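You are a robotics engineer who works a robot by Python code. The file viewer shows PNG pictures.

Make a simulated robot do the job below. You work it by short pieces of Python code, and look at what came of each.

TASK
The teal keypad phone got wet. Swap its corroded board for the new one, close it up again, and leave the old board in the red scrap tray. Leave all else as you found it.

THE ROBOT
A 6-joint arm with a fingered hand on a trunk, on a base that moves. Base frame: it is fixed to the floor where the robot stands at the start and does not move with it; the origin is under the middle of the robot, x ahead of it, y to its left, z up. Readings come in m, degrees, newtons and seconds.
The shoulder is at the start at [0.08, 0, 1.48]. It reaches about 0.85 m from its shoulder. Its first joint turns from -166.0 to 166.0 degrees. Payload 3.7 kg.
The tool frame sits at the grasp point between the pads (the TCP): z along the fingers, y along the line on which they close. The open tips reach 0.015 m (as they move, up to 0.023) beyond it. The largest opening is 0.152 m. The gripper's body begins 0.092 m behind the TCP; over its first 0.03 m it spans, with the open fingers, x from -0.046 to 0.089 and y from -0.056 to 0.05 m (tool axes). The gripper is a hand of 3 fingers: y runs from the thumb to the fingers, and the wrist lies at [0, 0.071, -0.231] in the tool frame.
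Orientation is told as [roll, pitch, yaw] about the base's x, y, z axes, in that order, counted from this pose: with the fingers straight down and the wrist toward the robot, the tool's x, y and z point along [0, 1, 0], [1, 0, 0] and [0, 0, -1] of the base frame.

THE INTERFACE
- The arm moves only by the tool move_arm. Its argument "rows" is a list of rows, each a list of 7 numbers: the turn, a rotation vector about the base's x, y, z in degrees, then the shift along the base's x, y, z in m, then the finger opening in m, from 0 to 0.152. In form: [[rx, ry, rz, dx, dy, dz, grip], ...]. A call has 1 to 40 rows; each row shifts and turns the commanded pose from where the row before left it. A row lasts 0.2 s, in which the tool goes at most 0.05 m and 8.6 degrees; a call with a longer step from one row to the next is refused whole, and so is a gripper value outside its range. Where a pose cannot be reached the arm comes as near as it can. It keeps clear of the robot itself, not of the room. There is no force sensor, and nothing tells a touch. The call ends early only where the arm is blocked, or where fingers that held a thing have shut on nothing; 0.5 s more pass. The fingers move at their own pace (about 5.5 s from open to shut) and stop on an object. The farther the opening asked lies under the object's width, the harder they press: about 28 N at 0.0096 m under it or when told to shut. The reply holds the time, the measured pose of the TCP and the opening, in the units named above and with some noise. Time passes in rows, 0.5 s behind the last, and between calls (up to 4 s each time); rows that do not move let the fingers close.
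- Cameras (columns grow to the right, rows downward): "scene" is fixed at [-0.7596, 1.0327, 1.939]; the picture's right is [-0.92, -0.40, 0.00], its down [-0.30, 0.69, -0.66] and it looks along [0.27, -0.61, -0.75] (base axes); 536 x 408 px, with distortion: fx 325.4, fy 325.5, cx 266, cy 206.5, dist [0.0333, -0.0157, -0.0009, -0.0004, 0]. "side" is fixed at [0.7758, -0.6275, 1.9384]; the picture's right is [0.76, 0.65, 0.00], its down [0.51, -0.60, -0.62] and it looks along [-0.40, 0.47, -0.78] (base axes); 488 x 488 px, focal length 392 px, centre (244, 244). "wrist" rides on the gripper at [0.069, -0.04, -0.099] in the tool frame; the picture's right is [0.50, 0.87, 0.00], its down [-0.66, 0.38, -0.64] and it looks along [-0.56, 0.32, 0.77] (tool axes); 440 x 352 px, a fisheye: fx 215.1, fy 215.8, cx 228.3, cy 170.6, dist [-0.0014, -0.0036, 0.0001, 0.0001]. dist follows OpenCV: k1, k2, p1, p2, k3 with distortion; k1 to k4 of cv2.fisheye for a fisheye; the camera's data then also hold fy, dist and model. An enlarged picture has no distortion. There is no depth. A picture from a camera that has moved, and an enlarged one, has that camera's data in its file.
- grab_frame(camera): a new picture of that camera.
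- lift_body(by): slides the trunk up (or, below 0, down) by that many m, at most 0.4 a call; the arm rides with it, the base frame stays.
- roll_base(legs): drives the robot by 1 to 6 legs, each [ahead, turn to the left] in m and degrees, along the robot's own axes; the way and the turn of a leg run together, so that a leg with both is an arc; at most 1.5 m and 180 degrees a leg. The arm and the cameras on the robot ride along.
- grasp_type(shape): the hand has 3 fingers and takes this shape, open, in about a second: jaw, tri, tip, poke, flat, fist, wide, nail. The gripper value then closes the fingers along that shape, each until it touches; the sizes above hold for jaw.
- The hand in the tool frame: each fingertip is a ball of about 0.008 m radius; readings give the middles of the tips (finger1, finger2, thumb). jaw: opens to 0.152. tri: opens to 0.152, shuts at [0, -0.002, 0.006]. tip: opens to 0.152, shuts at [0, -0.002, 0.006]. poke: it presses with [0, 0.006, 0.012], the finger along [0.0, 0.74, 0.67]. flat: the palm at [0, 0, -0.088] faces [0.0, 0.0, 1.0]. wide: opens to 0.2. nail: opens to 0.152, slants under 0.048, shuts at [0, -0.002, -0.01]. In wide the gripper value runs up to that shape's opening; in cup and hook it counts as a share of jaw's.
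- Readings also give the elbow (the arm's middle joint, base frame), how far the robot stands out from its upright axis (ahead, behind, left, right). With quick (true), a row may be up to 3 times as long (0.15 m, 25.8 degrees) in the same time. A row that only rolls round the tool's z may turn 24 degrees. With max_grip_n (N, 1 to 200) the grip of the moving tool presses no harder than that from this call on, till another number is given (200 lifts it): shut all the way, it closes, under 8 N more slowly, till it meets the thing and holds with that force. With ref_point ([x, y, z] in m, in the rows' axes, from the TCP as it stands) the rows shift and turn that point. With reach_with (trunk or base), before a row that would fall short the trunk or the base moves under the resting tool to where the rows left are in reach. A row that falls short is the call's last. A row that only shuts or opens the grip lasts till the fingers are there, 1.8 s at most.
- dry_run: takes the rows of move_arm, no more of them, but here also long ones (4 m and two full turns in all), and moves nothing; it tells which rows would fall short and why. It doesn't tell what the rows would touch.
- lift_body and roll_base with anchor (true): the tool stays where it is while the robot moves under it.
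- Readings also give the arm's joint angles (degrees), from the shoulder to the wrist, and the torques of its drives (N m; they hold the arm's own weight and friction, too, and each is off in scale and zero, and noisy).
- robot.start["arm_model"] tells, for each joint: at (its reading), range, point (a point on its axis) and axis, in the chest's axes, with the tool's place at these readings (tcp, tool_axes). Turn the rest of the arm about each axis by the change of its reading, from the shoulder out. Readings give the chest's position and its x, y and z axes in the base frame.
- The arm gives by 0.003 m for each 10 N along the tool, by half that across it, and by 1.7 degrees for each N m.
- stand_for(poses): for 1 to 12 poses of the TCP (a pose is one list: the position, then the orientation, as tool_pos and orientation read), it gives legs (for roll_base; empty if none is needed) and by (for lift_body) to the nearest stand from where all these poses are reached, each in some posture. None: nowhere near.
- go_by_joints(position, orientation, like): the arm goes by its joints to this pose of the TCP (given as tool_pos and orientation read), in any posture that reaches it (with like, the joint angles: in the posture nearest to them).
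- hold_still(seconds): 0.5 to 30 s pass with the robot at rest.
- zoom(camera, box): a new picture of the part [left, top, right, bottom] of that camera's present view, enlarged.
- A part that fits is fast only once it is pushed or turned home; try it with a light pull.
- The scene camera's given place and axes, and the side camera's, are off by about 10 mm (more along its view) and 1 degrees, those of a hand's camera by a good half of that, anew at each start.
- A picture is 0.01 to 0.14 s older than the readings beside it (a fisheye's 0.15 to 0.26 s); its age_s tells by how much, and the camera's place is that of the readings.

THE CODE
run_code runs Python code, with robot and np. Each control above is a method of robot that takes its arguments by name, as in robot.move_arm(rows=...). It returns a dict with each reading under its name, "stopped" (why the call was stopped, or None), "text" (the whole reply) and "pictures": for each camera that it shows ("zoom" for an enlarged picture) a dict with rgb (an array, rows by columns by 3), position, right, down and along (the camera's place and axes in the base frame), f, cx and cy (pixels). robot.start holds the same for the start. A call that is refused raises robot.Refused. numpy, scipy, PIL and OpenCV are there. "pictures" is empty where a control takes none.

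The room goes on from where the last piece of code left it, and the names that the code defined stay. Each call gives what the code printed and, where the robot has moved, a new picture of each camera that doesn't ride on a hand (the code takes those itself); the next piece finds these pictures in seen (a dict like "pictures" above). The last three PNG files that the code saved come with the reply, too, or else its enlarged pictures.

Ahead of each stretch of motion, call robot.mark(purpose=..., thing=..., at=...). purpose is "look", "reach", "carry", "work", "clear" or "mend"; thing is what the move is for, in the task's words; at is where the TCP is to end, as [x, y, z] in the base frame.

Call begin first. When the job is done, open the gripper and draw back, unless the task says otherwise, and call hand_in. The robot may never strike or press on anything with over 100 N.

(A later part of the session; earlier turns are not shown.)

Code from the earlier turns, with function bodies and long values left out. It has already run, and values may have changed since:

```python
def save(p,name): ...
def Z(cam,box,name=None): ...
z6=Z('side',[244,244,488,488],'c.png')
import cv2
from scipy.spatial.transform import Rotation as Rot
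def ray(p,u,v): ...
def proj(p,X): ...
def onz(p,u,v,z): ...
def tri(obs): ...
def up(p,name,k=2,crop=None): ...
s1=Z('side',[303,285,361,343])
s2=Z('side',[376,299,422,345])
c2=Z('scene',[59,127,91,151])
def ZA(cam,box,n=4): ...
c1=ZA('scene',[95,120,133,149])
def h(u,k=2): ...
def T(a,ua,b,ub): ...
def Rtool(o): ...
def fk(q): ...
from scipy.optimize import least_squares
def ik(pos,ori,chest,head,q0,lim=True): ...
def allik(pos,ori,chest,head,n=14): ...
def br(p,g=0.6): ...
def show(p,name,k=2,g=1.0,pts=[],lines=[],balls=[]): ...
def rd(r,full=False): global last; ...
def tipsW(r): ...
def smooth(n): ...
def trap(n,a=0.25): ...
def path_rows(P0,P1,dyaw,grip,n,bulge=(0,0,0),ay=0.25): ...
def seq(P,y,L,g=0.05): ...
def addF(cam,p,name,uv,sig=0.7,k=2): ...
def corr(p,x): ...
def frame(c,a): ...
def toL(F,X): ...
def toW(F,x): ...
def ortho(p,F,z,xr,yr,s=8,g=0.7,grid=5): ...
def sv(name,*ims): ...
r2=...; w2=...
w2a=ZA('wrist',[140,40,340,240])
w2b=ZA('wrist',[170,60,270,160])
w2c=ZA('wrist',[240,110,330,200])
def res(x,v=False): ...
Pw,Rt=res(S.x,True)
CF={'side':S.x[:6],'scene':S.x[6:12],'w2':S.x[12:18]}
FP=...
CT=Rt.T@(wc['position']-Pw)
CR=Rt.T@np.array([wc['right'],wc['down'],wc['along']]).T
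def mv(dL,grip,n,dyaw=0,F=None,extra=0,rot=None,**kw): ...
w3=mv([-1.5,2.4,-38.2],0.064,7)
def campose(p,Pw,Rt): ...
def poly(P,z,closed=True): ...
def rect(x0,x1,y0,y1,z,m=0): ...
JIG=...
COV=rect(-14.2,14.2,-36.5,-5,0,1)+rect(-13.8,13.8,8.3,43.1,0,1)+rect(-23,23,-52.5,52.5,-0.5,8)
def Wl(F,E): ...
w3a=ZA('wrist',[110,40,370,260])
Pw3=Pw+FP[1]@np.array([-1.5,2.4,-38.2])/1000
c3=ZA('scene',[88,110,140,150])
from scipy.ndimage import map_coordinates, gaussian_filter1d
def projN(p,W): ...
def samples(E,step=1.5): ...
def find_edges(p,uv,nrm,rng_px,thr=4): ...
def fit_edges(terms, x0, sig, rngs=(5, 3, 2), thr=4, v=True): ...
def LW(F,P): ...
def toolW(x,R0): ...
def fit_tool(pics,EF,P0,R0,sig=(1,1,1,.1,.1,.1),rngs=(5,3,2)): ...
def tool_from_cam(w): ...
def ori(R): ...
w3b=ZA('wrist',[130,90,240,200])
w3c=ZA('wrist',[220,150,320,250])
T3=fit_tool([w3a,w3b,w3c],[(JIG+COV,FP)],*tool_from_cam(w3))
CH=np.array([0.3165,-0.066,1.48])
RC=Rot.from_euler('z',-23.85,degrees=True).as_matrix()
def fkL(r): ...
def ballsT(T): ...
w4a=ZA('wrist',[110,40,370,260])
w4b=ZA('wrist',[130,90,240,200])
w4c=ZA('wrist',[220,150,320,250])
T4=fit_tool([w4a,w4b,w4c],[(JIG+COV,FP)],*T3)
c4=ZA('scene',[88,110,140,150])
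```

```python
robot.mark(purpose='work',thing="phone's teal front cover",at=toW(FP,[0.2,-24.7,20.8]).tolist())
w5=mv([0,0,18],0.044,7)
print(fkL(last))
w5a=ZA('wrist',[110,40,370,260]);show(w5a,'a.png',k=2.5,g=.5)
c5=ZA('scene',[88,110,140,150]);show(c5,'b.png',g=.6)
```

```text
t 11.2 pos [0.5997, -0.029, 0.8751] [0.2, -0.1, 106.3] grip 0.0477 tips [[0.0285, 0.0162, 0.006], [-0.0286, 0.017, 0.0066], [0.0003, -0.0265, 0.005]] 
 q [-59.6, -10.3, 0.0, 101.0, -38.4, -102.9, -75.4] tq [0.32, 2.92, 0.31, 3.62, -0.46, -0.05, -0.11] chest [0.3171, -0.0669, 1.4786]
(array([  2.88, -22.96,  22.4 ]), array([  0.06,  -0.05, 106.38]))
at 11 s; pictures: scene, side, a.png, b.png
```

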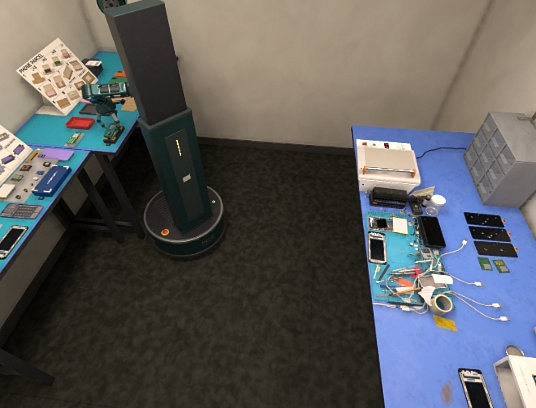

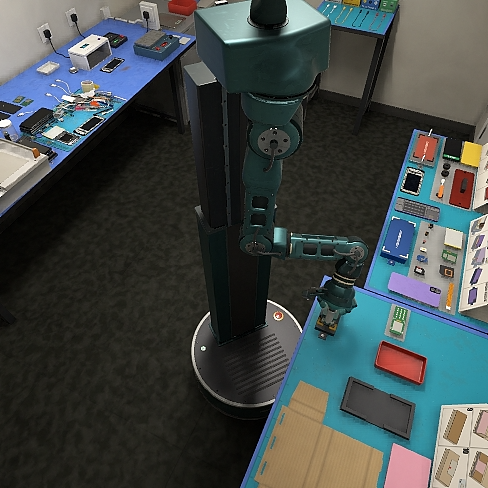

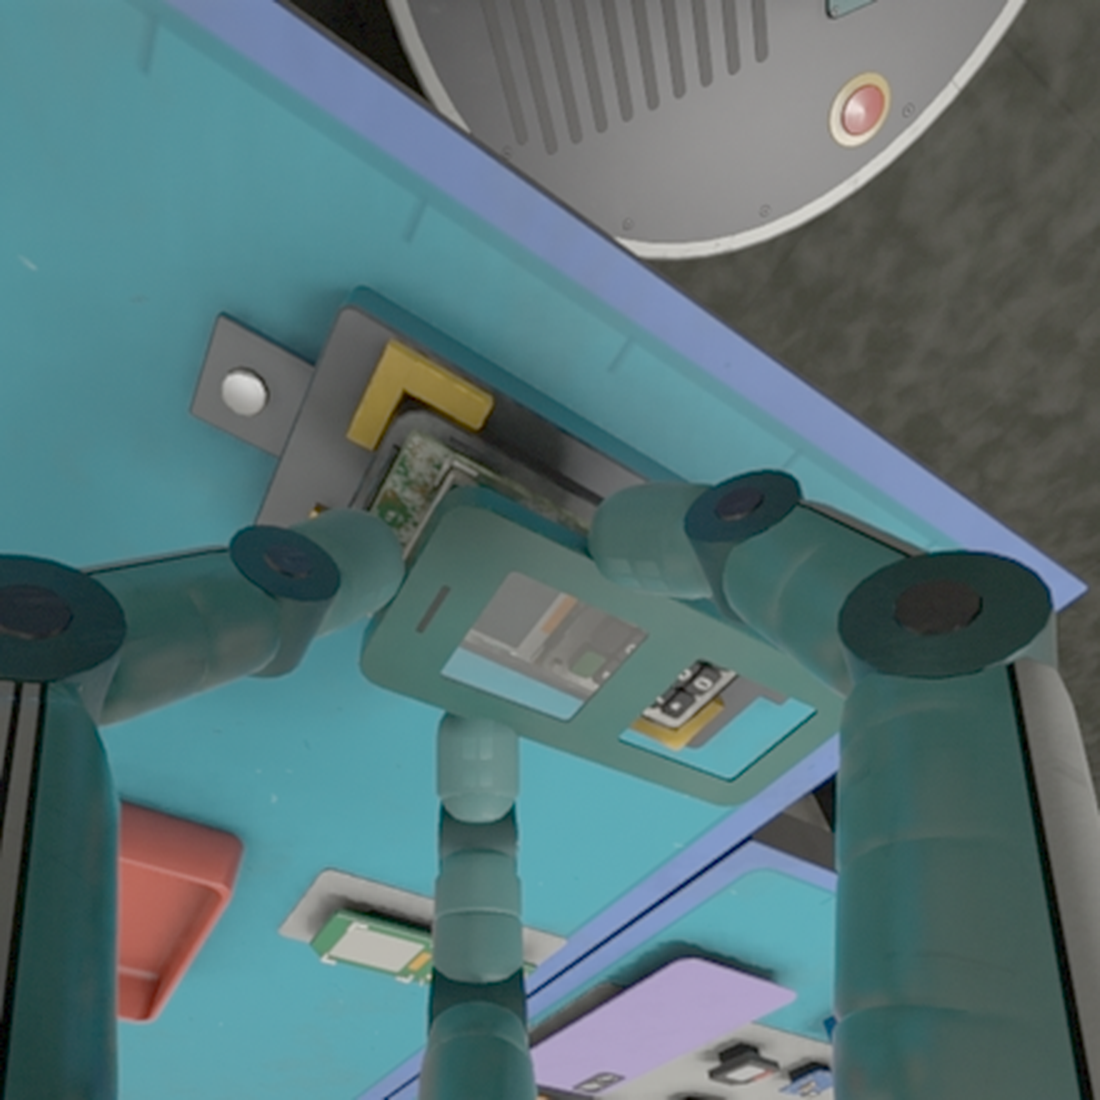

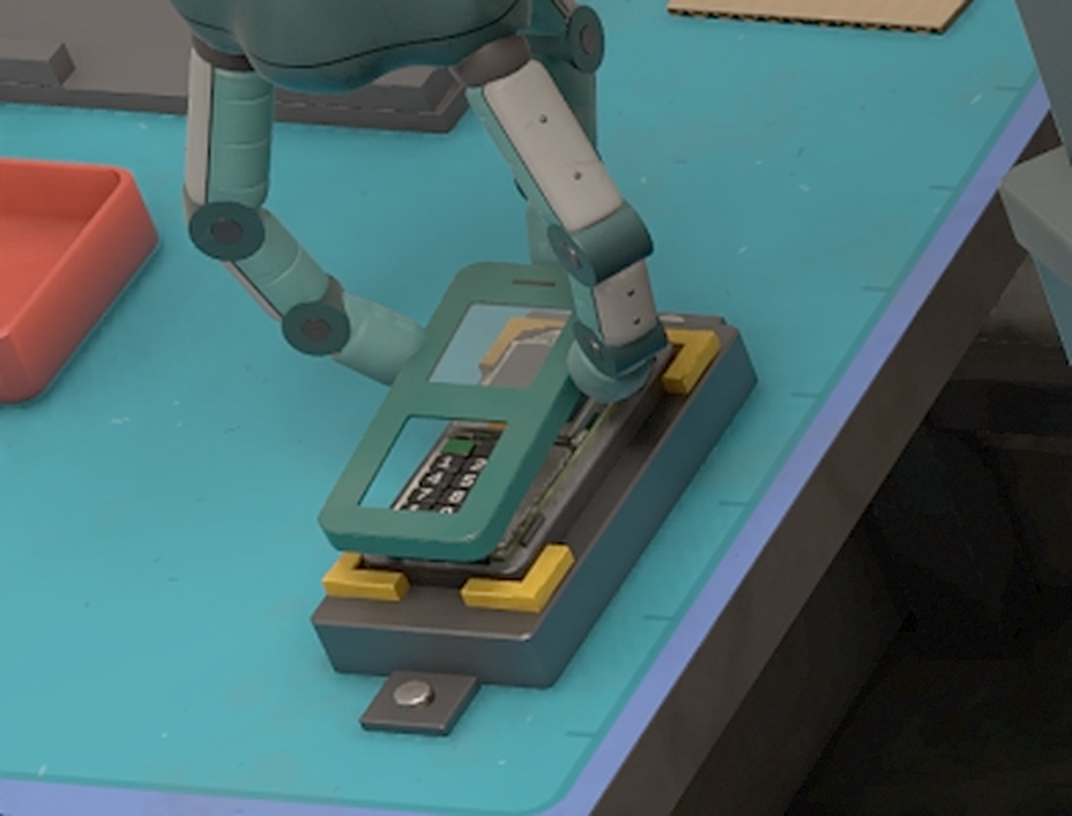

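```python
def objF(x): return (toW(FP,x[:3]),FP[1]@Rot.from_rotvec(np.radians(x[3:6])).as_matrix())
def fit_obj(pics,E,x0,sig=(2,2,2,2,2,2),rngs=(6,4,2),thr=4):
    P,D=samples(E,1.0)
    def mk(p):
        def fn(x):
            F=objF(x);return projN(p,LW(F,P)),projN(p,LW(F,P+.3*D))
        return fn
    x=fit_edges([(p,mk(p)) for p in pics],x0,np.array(sig,float),rngs,thr);print('  obj',x.round(2));return x
def pnp(obs,x0,sig=(20,20,20,20,20,20)):
    x0=np.array(x0,float)
    f=lambda x:np.r_[np.concatenate([proj(p,toW(objF(x),P))-[h(uv[0],k),h(uv[1],k)] for p,k,P,uv in obs]),(x-x0)/sig]
    S=least_squares(f,x0);print('  pnp',S.x.round(2),'rms',np.sqrt(np.mean(S.fun**2)).round(2));return S.x
w5b=ZA('wrist',[130,90,240,200]);w5c=ZA('wrist',[200,140,330,250])
T5=fit_tool([w5a,w5b],[(JIG,FP)],T3[0]+[0,0,.018],T3[1])
p=campose(w5a,*T5);cc=corr(c5,CF['scene'])
x=pnp([(p,2.5,(-14.2,-36.5,0),(512,571)),(p,2.5,(14.2,-36.5,0),(441,670)),(p,2.5,(14.2,-5,0),(570,721)),(p,2.5,(-14.2,-5,0),(650,635)),(p,2.5,(13.8,8.3,0),(617,741)),(p,2.5,(13.8,43.1,0),(730,783)),(p,2.5,(-13.8,43.1,0),(819,711)),(cc,2,(13.8,43.1,0),(358,508)),(cc,2,(-13.8,43.1,0),(459,515)),(cc,2,(14.2,-36.5,0),(472,304))],[0,6,18,0,0,0])
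xc5=fit_obj([p,campose(w5c,*T5),cc],COV[:8],x)
show(campose(w5c,*T5),'a.png',g=.5,lines=Wl(objF(xc5),COV))
for n,uv in [('tray1',(276,193)),('tray2',(367,227)),('tray3',(358,281)),('tray4',(261,243))]: print(n,toL(FP,onz(corr(z6,CF['side']),*uv,FP[0][2]-.010)))
for n,a,b in [('pad',(345,95),(520,660)),('pad2',(742,238),(185,630)),('pad3',(175,760),(850,228)),('speck',(80,212),(798,541))]:
    print(n,toL(FP,T(corr(s2,CF['side']),a,corr(c2,CF['scene']),b)[0]))
for a,b in [((746,688),(306,370)),((462,30),(490,771)),((384,60),(581,730)),((227,470),(790,412)),((141,691),(888,263))]:
    X,e=T(corr(s1,CF['side']),a,corr(c1,CF['scene']),b);print(toL(FP,X),e)
```

```text
n [305, 117] med px 0.6 sd [0.12 0.07 0.2  0.08 0.09 0.07]
  tool [  0.48 -23.97  21.21   0.03   0.03  -0.06] d [ 0.1   0.14 -0.72]
  pnp [-0.21 12.42 16.91 -4.28  0.23  0.45] rms 1.08
  n [217, 224, 211] med px 0.26 sd [0.07 0.06 0.09 0.11 0.19 0.1 ]
  obj [-0.34 11.79 17.45 -3.73  0.79  0.19]
tray1 [164.2741 -32.8091 -10.    ]
tray2 [294.4666 -30.847  -10.    ]
tray3 [ 295.0405 -115.2961  -10.    ]
tray4 [ 161.4734 -117.2968  -10.    ]
pad [169.15   120.1651 -32.2927]
pad2 [228.1639 119.855  -31.702 ]
pad3 [169.5832   0.8541 -31.8011]
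speck [137.6168  84.1931 -32.5465]
[ 59.4745 -16.229  -32.2055] 0.0002
[-29.5208  99.3588 -32.0564] 0.0003
[-41.5935  86.0095 -31.7248] 0.0001
[-41.5422 -13.3149 -31.404 ] 0.0
[-41.4839 -63.0675 -31.6924] 0.0003
at 11 s; pictures: a.png
```

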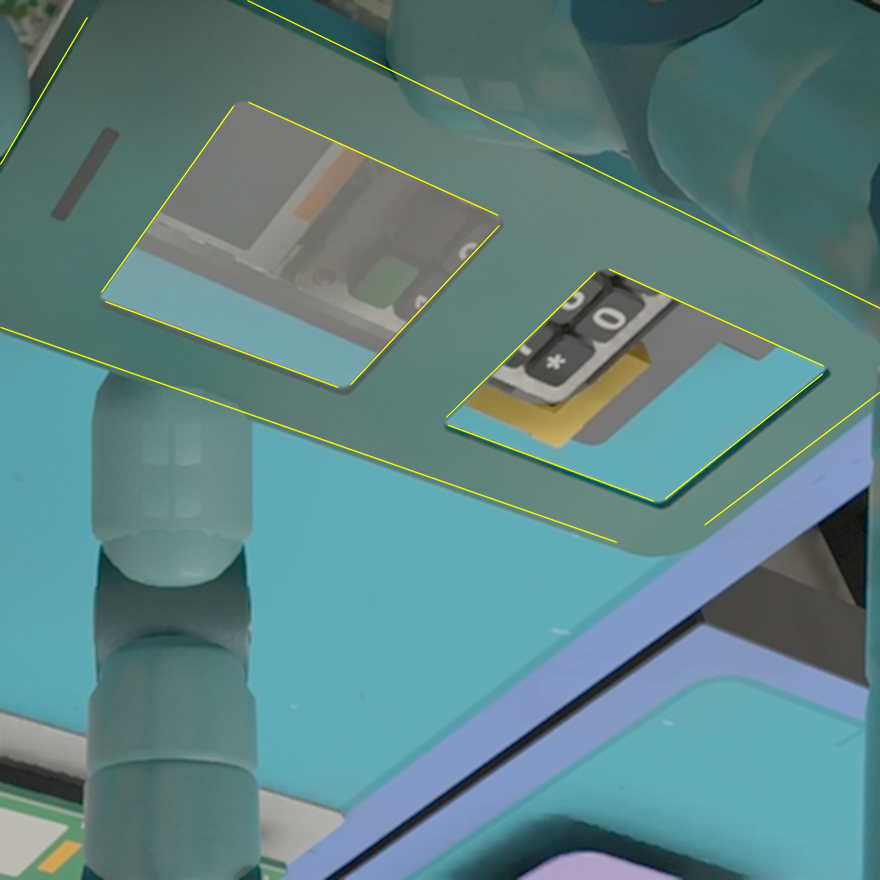

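```python
def bez_rows(ctrl,grip,n,dyaw=0,yr=(0,1),F=None,a=0.25):
    # ctrl: control points (mm, relative, phone axes) of a clamped quadratic B-spline
    from scipy.interpolate import BSpline
    F=F or FP;C=np.vstack([[0,0,0],ctrl]).astype(float);k=min(2,len(C)-1)
    t=np.r_[[0]*k,np.linspace(0,1,len(C)-k+1),[1]*k];B=BSpline(t,C,k)(np.linspace(0,1,600))
    L=np.r_[0,np.cumsum(np.linalg.norm(np.diff(B,axis=0)*[1,1,1.5],axis=1))];s=trap(n,a)
    P=np.c_[[np.interp(s*L[-1],L,B[:,i]) for i in range(3)]].T
    u=np.clip((s-yr[0])/(yr[1]-yr[0]),0,1);Y=dyaw*u
    g=grip if hasattr(grip,'__len__') else [grip]*n
    return [[0,0,float(Y[i+1]-Y[i]),*map(float,F[1]@(P[i+1]-P[i])/1000),float(g[i])] for i in range(n)]
rows=bez_rows([(0,0,6),(60,-6,6),(100,-10,4),(100,-10,-37.3)],0.044,18)
print((np.cumsum(np.array(rows)[:,3:6],0)@FP[1]*1000).round(0).tolist())
robot.mark(purpose='carry',thing="phone's teal front cover",at=toW(FP,[100.5,-34,-16.1]).tolist())
w6=rd(robot.move_arm(rows=rows));print(fkL(last))
w6a=ZA('wrist',[110,40,370,260]);show(w6a,'a.png',k=2.5,g=.6)
c6=ZA('scene',[70,108,136,158]);show(c6,'b.png',g=.6)
s6=ZA('side',[303,285,361,343]);show(s6,'c.png',g=.7)
```

```text
[[0.0, -0.0, 1.0], [2.0, -0.0, 3.0], [8.0, -1.0, 5.0], [17.0, -2.0, 6.0], [28.0, -3.0, 6.0], [40.0, -4.0, 6.0], [51.0, -5.0, 6.0], [62.0, -6.0, 6.0], [74.0, -7.0, 5.0], [85.0, -8.0, 4.0], [92.0, -9.0, -2.0], [96.0, -10.0, -9.0], [98.0, -10.0, -16.0], [99.0, -10.0, -24.0], [100.0, -10.0, -30.0], [100.0, -10.0, -34.0], [100.0, -10.0, -36.0], [100.0, -10.0, -37.0]]
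t 15.3 pos [0.6986, -0.0103, 0.8374] [-0.3, -0.2, 106.3] grip 0.0478 tips [[0.0277, 0.0163, 0.0055], [-0.0286, 0.0174, 0.0043], [-0.0003, -0.0245, 0.0037]] 
 q [-52.2, 6.8, 0.0, 73.9, -38.8, -90.2, -74.7] tq [0.34, 6.54, 0.16, 3.96, -0.47, -0.09, -0.07] chest [0.317, -0.0666, 1.4786]
(array([102.7 , -32.37, -15.53]), array([ -0.28,  -0.22, 106.36]))
at 15 s; pictures: scene, side, a.png, b.png, c.png
```

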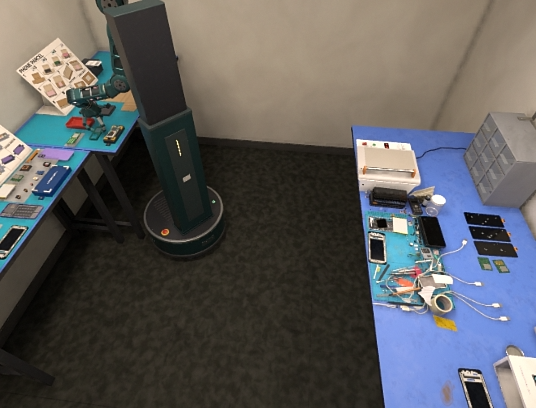

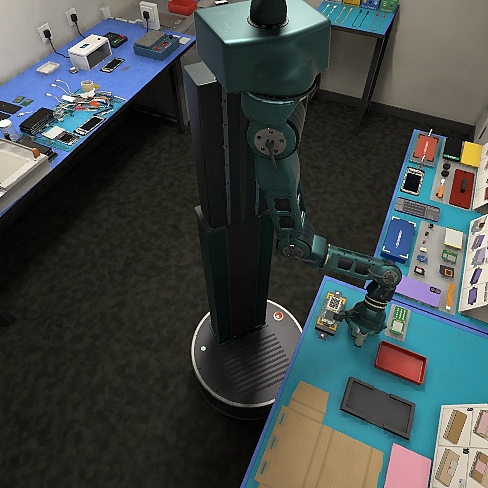

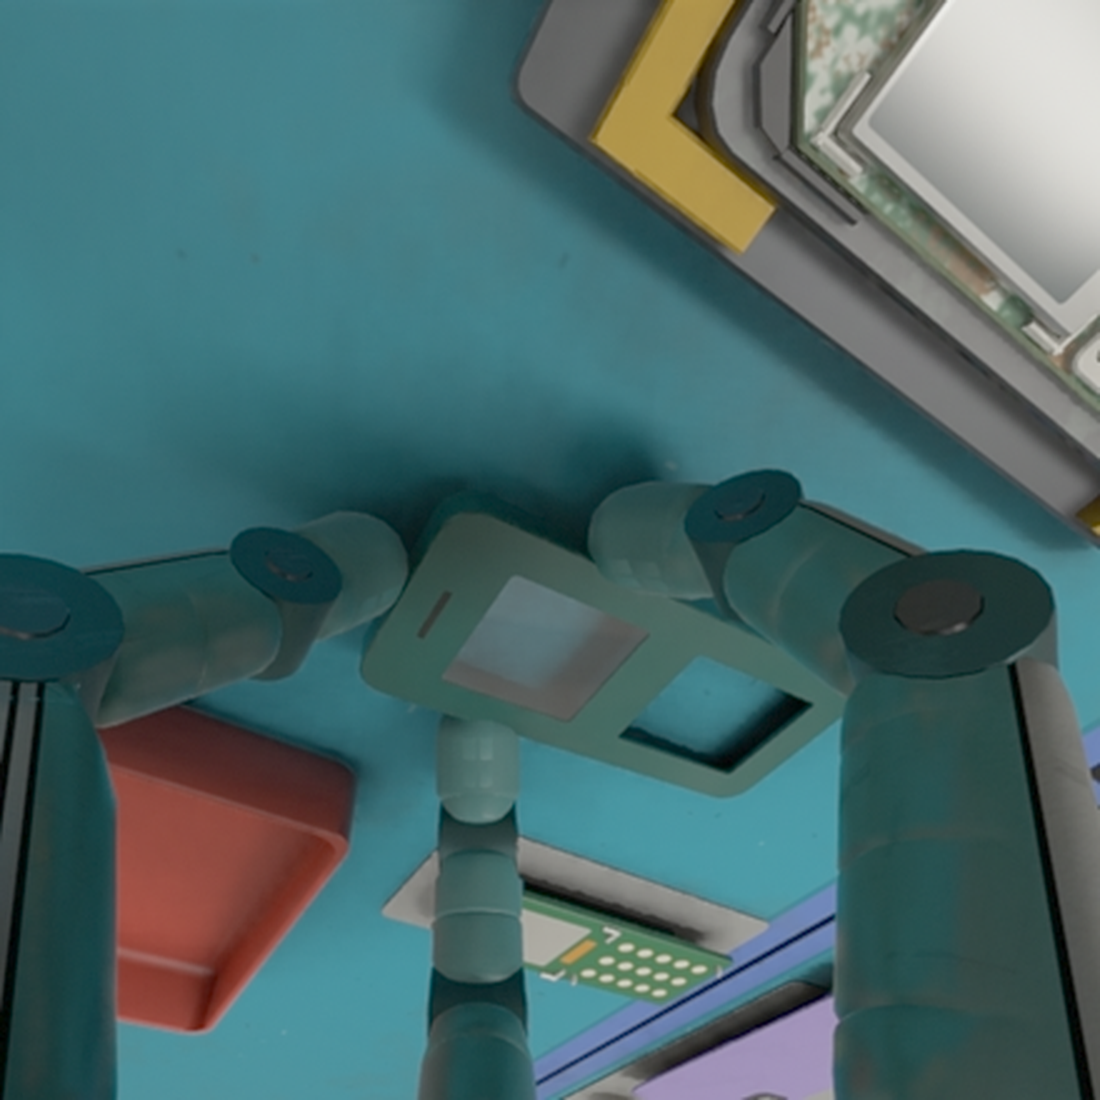

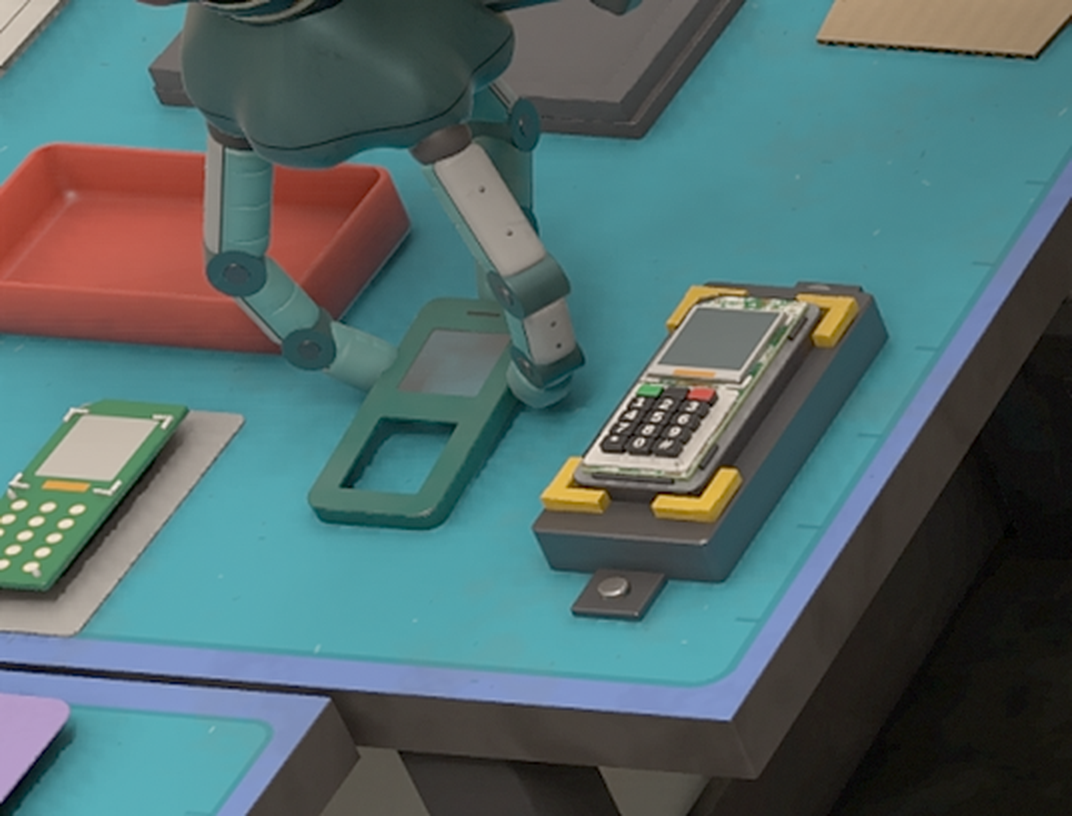

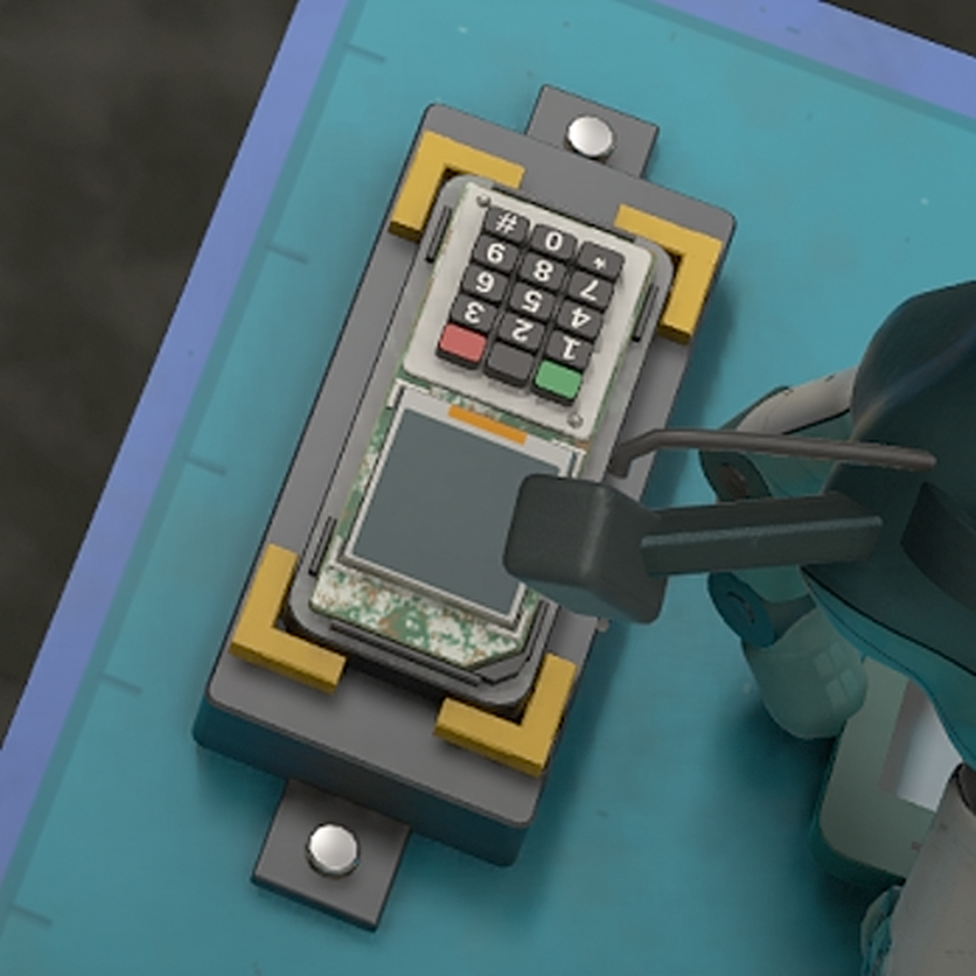

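```python
w6b=ZA('wrist',[225,0,375,150]);w6c=ZA('wrist',[300,60,420,200]);w6d=ZA('wrist',[200,140,330,250])
T6=fit_tool([w6a,w6b,w6c],[(JIG,FP)],T5[0]+FP[1]@np.array([100,-10,-37.3])/1000,Rtool([-0.25,-0.25,106.25]),rngs=(8,5,3,2))
print(ori(T6[1]))
x0=xc5+[100,-10,-37,2,0,0]
xc6=fit_obj([campose(w6a,*T6),campose(w6d,*T6),corr(c6,CF['scene'])],COV[:8],x0)
show(w6b,'a.png',k=2.5,g=.7);show(w6c,'b.png',k=2.5,g=.7)
c6b=ZA('scene',[95,120,133,149]);show(c6b,'c.png',g=.7)
```

```text
n [109, 177, 135] med px 0.25 sd [0.03 0.07 0.21 0.07 0.09 0.03]
  tool [100.39 -34.02 -15.74  -0.01   0.01  -0.06] d [-0.08 -0.05  0.35]
[ -0.2409  -0.2389 106.1904]
  n [224, 220, 224] med px 0.28 sd [0.08 0.07 0.1  0.12 0.24 0.11]
  obj [ 99.65   2.06 -19.74  -5.17  -0.68   0.66]
at 15 s; pictures: a.png, b.png, c.png
```

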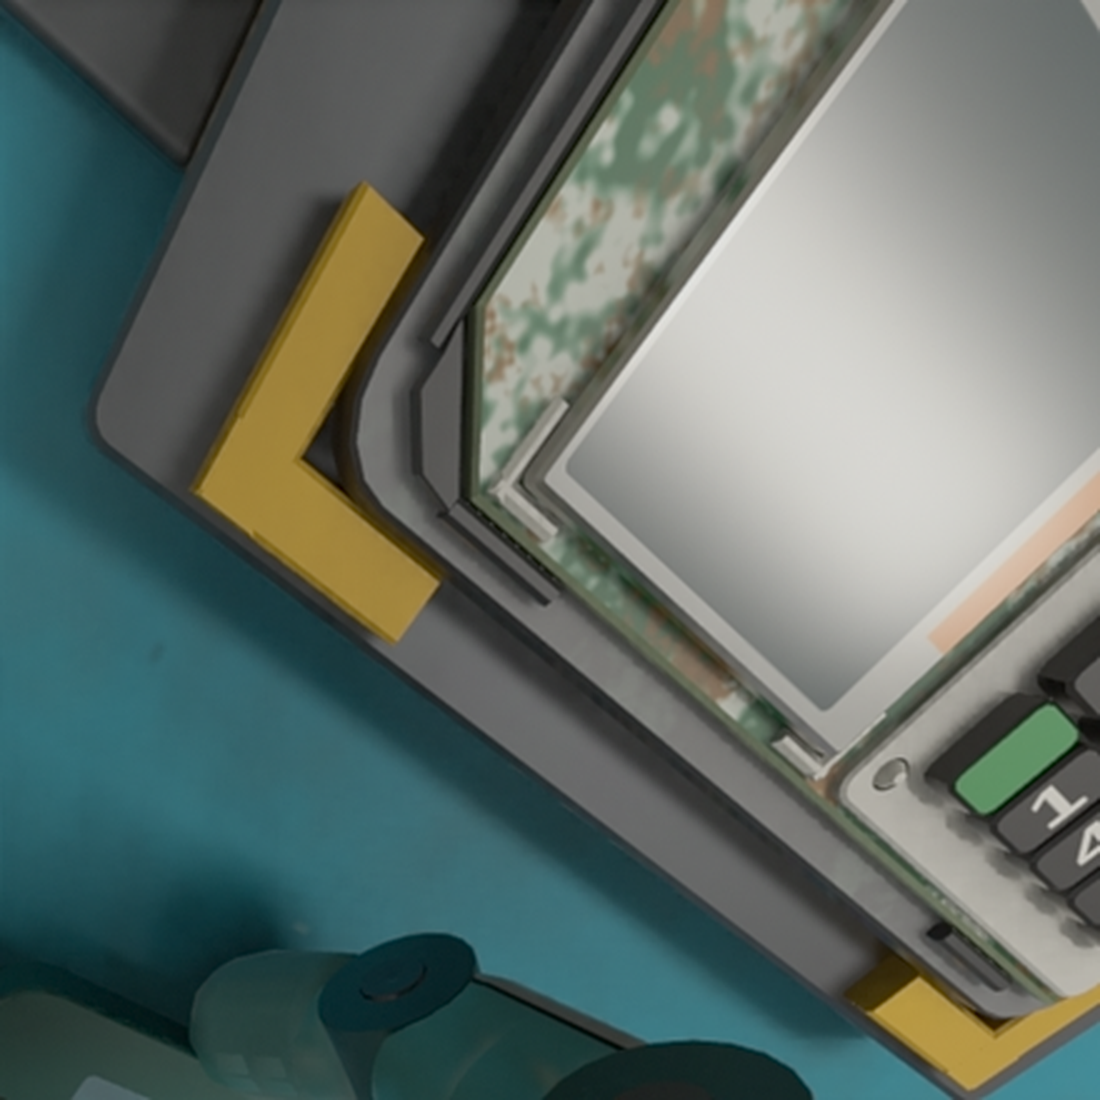

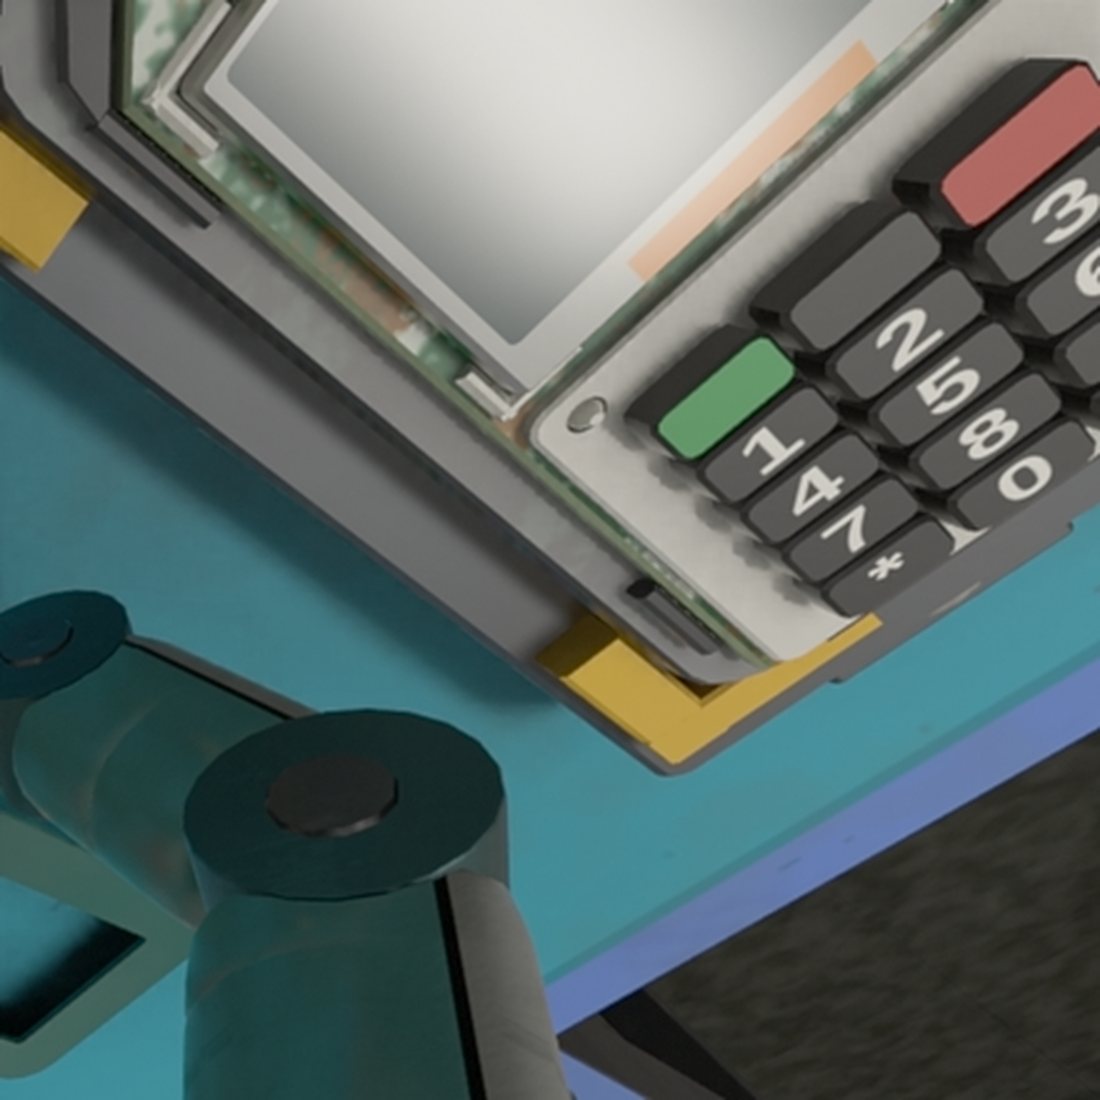

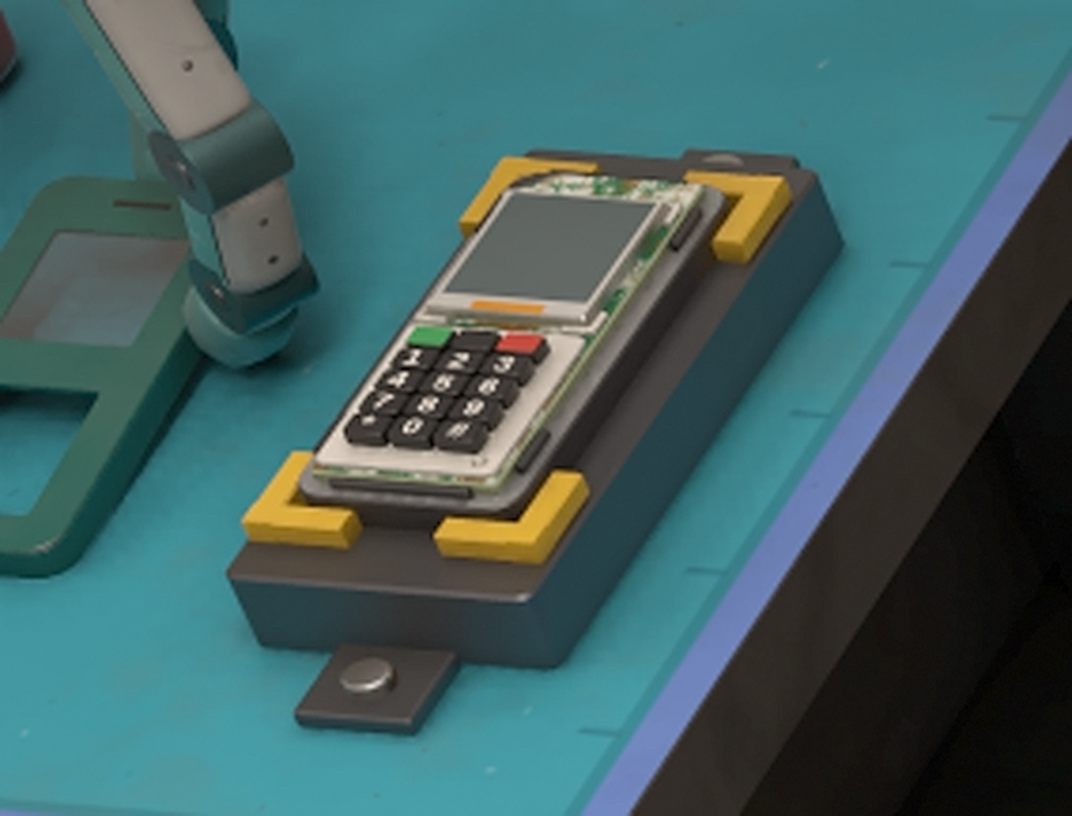

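```python
S6=corr(s6,CF['side']);C6=corr(c6b,CF['scene']);WB=campose(w6b,*T6);WC=campose(w6c,*T6)
def TR(*obs):
    X,e=tri([(p,h(uv[0],k),h(uv[1],k)) for p,k,uv in obs]);return toL(FP,X).round(1),np.round(np.array(e)*1000,1)
print('D1',TR((S6,2,(404,390)),(C6,2,(586,311))))
print('D2',TR((S6,2,(578,451)),(C6,2,(426,303)),(WB,2.5,(838,750))))
print('D3',TR((S6,2,(514,620)),(C6,2,(509,187)),(WB,2.5,(543,476))))
print('D4',TR((S6,2,(345,553)),(C6,2,(664,197))))
print('or',TR((S6,2,(523,443)),(WB,2.5,(928,636)),(WC,2.5,(627,263))))
print('cham1',TR((S6,2,(470,668)),(WB,2.5,(484,308))))
print('pin',TR((S6,2,(575,419)),(WB,2.5,(893,775))))
print('green',TR((S6,2,(558,380)),(C6,2,(429,335)),(WC,2.5,(727,397))))
print('matcorner',TR((S6,2,(588,438)),(WC,2.5,(529,435))))
sv('a.png',ortho(S6,FP,-4.5,(-26,26),(-56,56),10),ortho(C6,FP,-4.5,(-26,26),(-56,56),10),ortho(WB,FP,-4.5,(-26,26),(-56,56),10))
S2=corr(s2,CF['side']);C2=corr(c2,CF['scene'])
sv('b.png',ortho(S2,FP,-20.2,(173,225),(5,117),10),ortho(C2,FP,-20.2,(173,225),(5,117),10))
w6e=ZA('wrist',[205,215,305,285]);show(w6e,'c.png',k=2.5,g=.6)
```

```text
D1 (array([-15.7,  -1.4,  -1.1]), array([0., 0.]))
D2 (array([16.5, -0.5, -1.2]), array([0.6, 0.2, 0.4]))
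D3 (array([ 16.1, -38.4,  -1. ]), array([0.1, 0. , 0.1]))
D4 (array([-15.7, -38.3,  -0.7]), array([0.2, 0.2]))
or (array([ 7.4, -2.8, -1.2]), array([0. , 0. , 0.1]))
cham1 (array([ 11.5, -48.6,  -4.2]), array([0.4, 0.4]))
pin (array([14.7,  6.3, -1.9]), array([0., 0.]))
green (array([ 9.4, 11.6,  0.7]), array([0.3, 0.2, 0.3]))
matcorner (array([18. ,  3.5, -1.9]), array([0.1, 0.1]))
at 15 s; pictures: a.png, b.png, c.png
```

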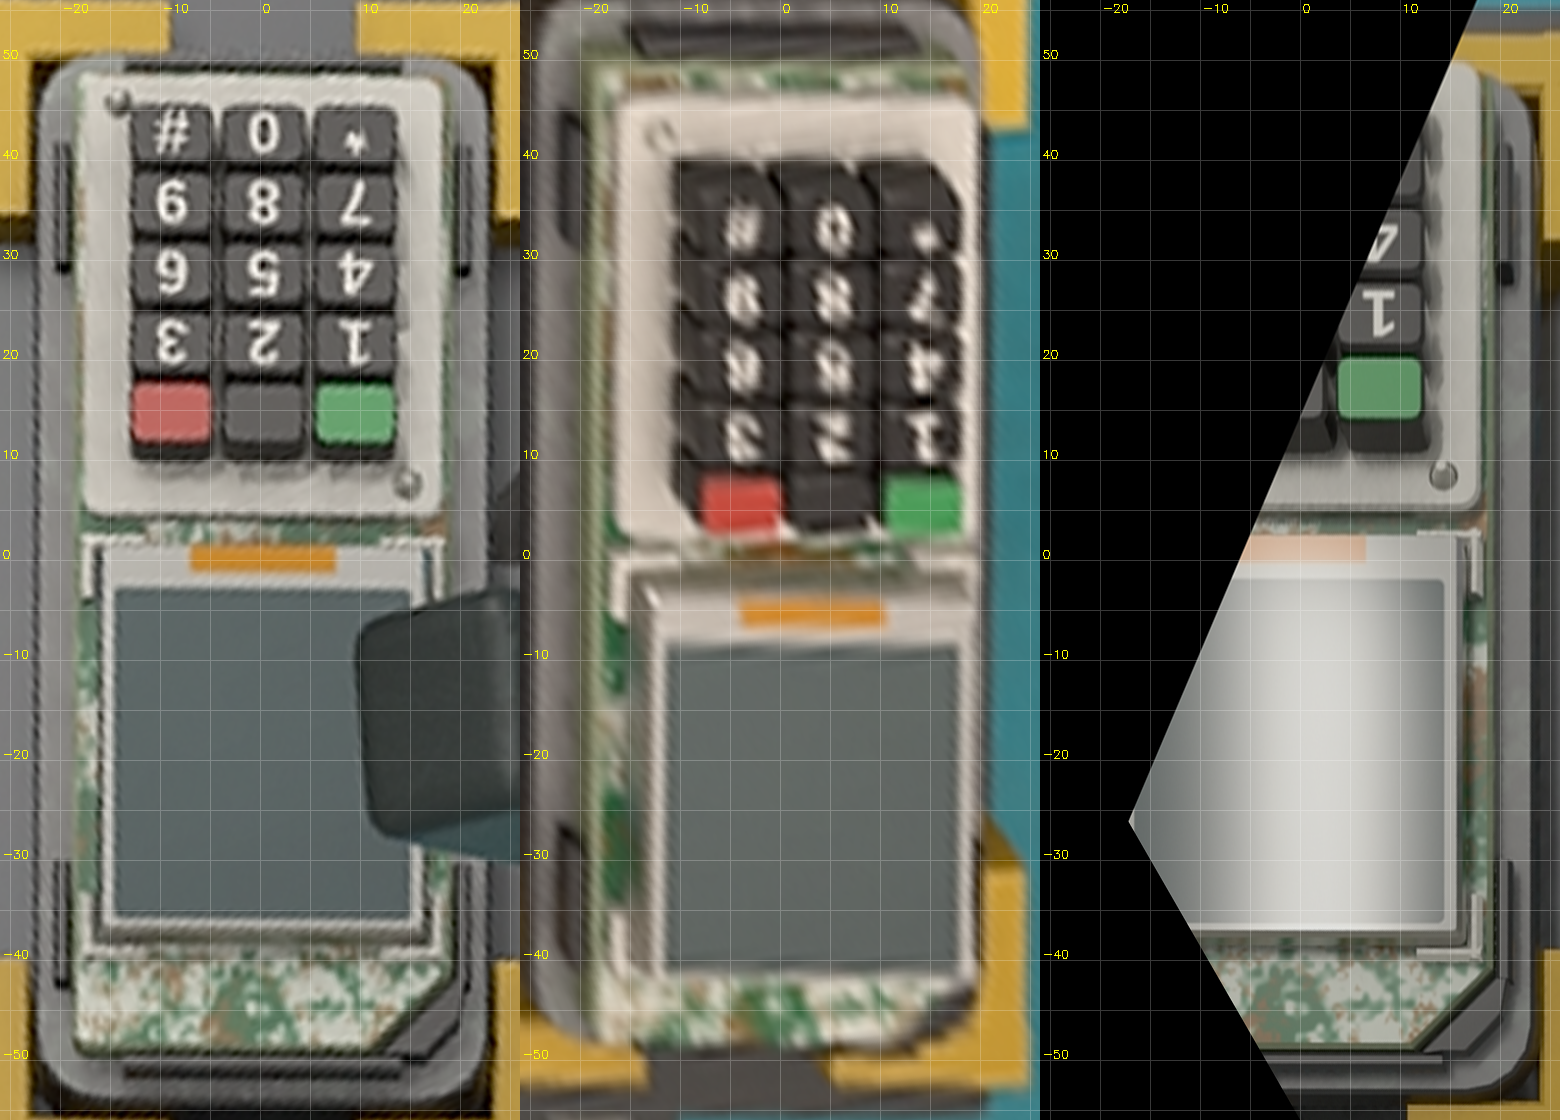

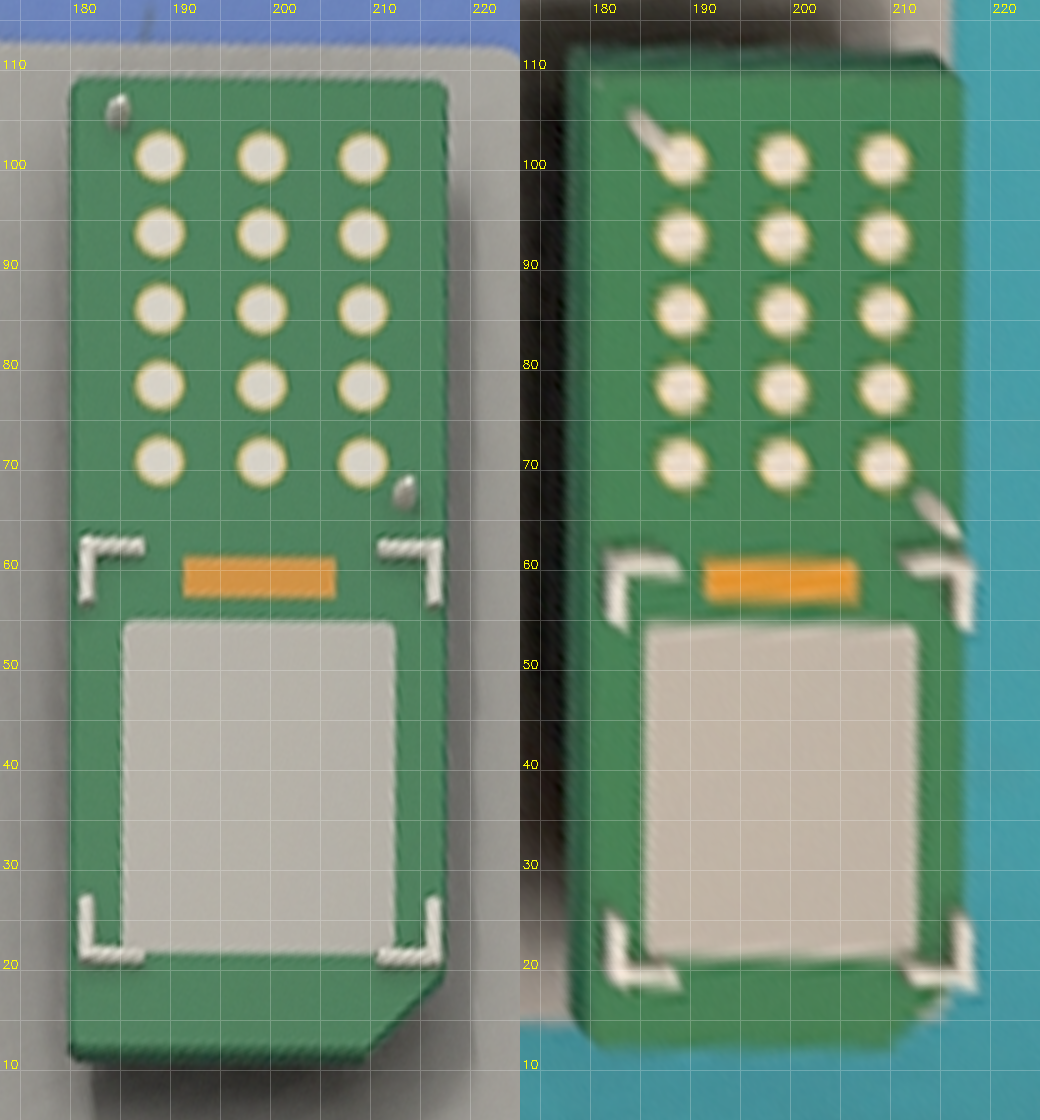

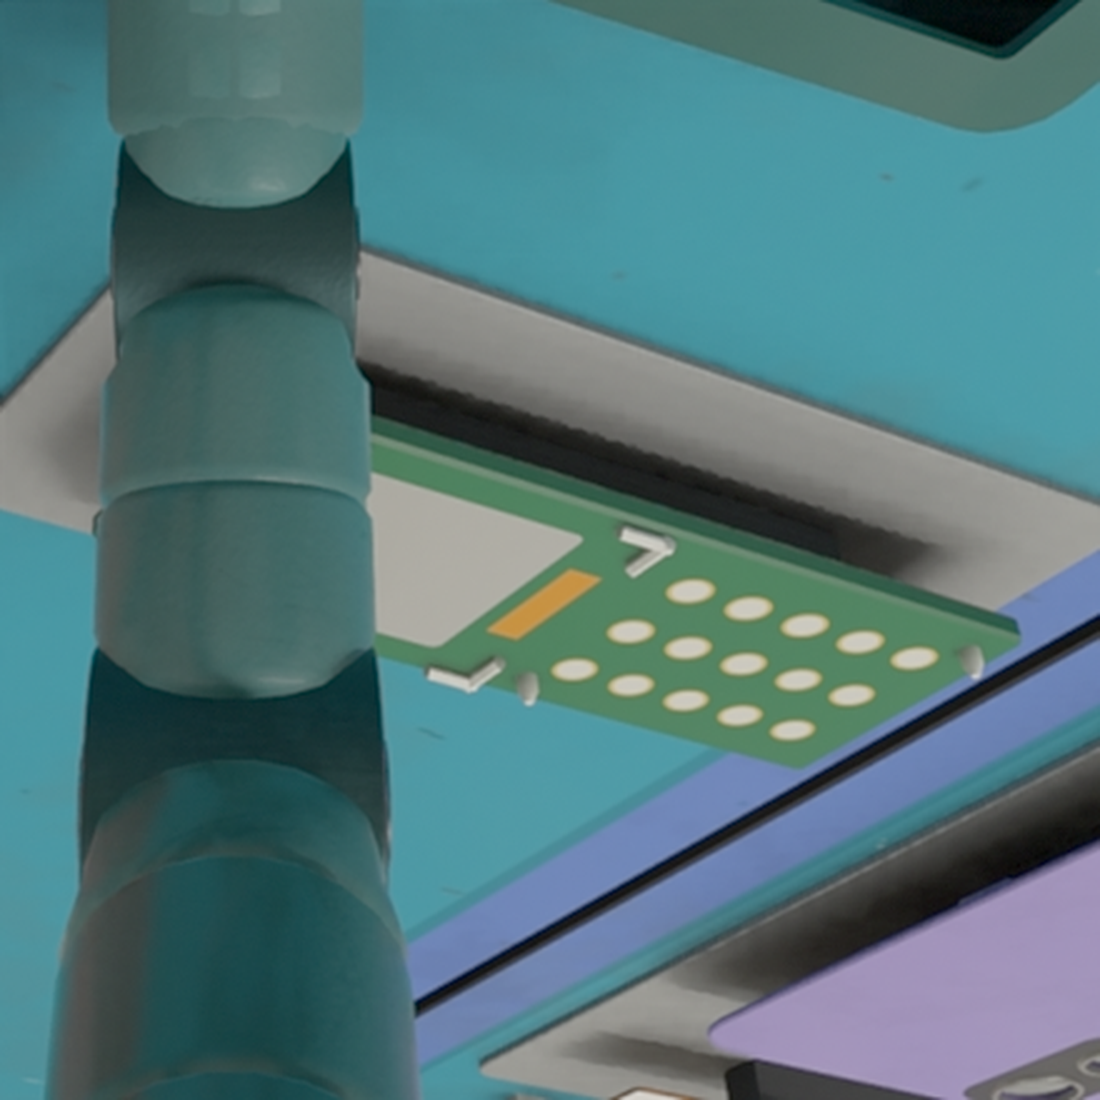

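```python
w6f=ZA('wrist',[225,120,315,200])
robot.mark(purpose='carry',thing="phone's teal front cover",at=toW(FP,[100.4,-34,-17.7]).tolist())
w7=mv([0,0,-2],0.044,2);print(fkL(last))
w7a=ZA('wrist',[110,40,370,260]);w7b=ZA('wrist',[225,0,375,150]);w7c=ZA('wrist',[300,60,420,200]);w7d=ZA('wrist',[200,140,330,250]);w7f=ZA('wrist',[225,120,315,200])
T7=fit_tool([w7a,w7b,w7c],[(JIG,FP)],T6[0]+[0,0,-.002],T6[1],rngs=(8,5,3,2))
c7=ZA('scene',[70,108,136,158])
xc7=fit_obj([campose(w7a,*T7),campose(w7d,*T7),corr(c7,CF['scene'])],COV[:8],xc6+[0,0,-1.5,1,0,0])
sv('a.png',*[cv2.resize(br(p,.45)['rgb'].astype(np.uint8),None,fx=1.7,fy=1.7,interpolation=cv2.INTER_CUBIC) for p in (w6f,w7f)])
```

```text
t 16.2 pos [0.6985, -0.0107, 0.8364] [-0.3, -0.2, 106.3] grip 0.0478 tips [[0.0282, 0.0156, 0.0058], [-0.0286, 0.0174, 0.0043], [-0.0003, -0.0245, 0.0037]] 
 q [-52.1, 6.9, 0.0, 73.4, -38.8, -89.9, -74.5] tq [0.31, 7.06, 0.22, 3.77, -0.49, -0.11, -0.06] chest [0.317, -0.0667, 1.4786]
(array([102.61, -32.93, -17.16]), array([ -0.24,  -0.22, 106.29]))
  n [109, 169, 137] med px 0.26 sd [0.03 0.08 0.22 0.07 0.09 0.03]
  tool [100.26 -34.09 -17.35   0.02  -0.01  -0.  ] d [-0.14 -0.06  0.39]
  n [224, 221, 223] med px 0.28 sd [0.07 0.06 0.09 0.12 0.22 0.11]
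  obj [ 99.47   1.99 -20.91  -3.88  -0.98   0.5 ]
at 16 s; pictures: scene, side, a.png
```

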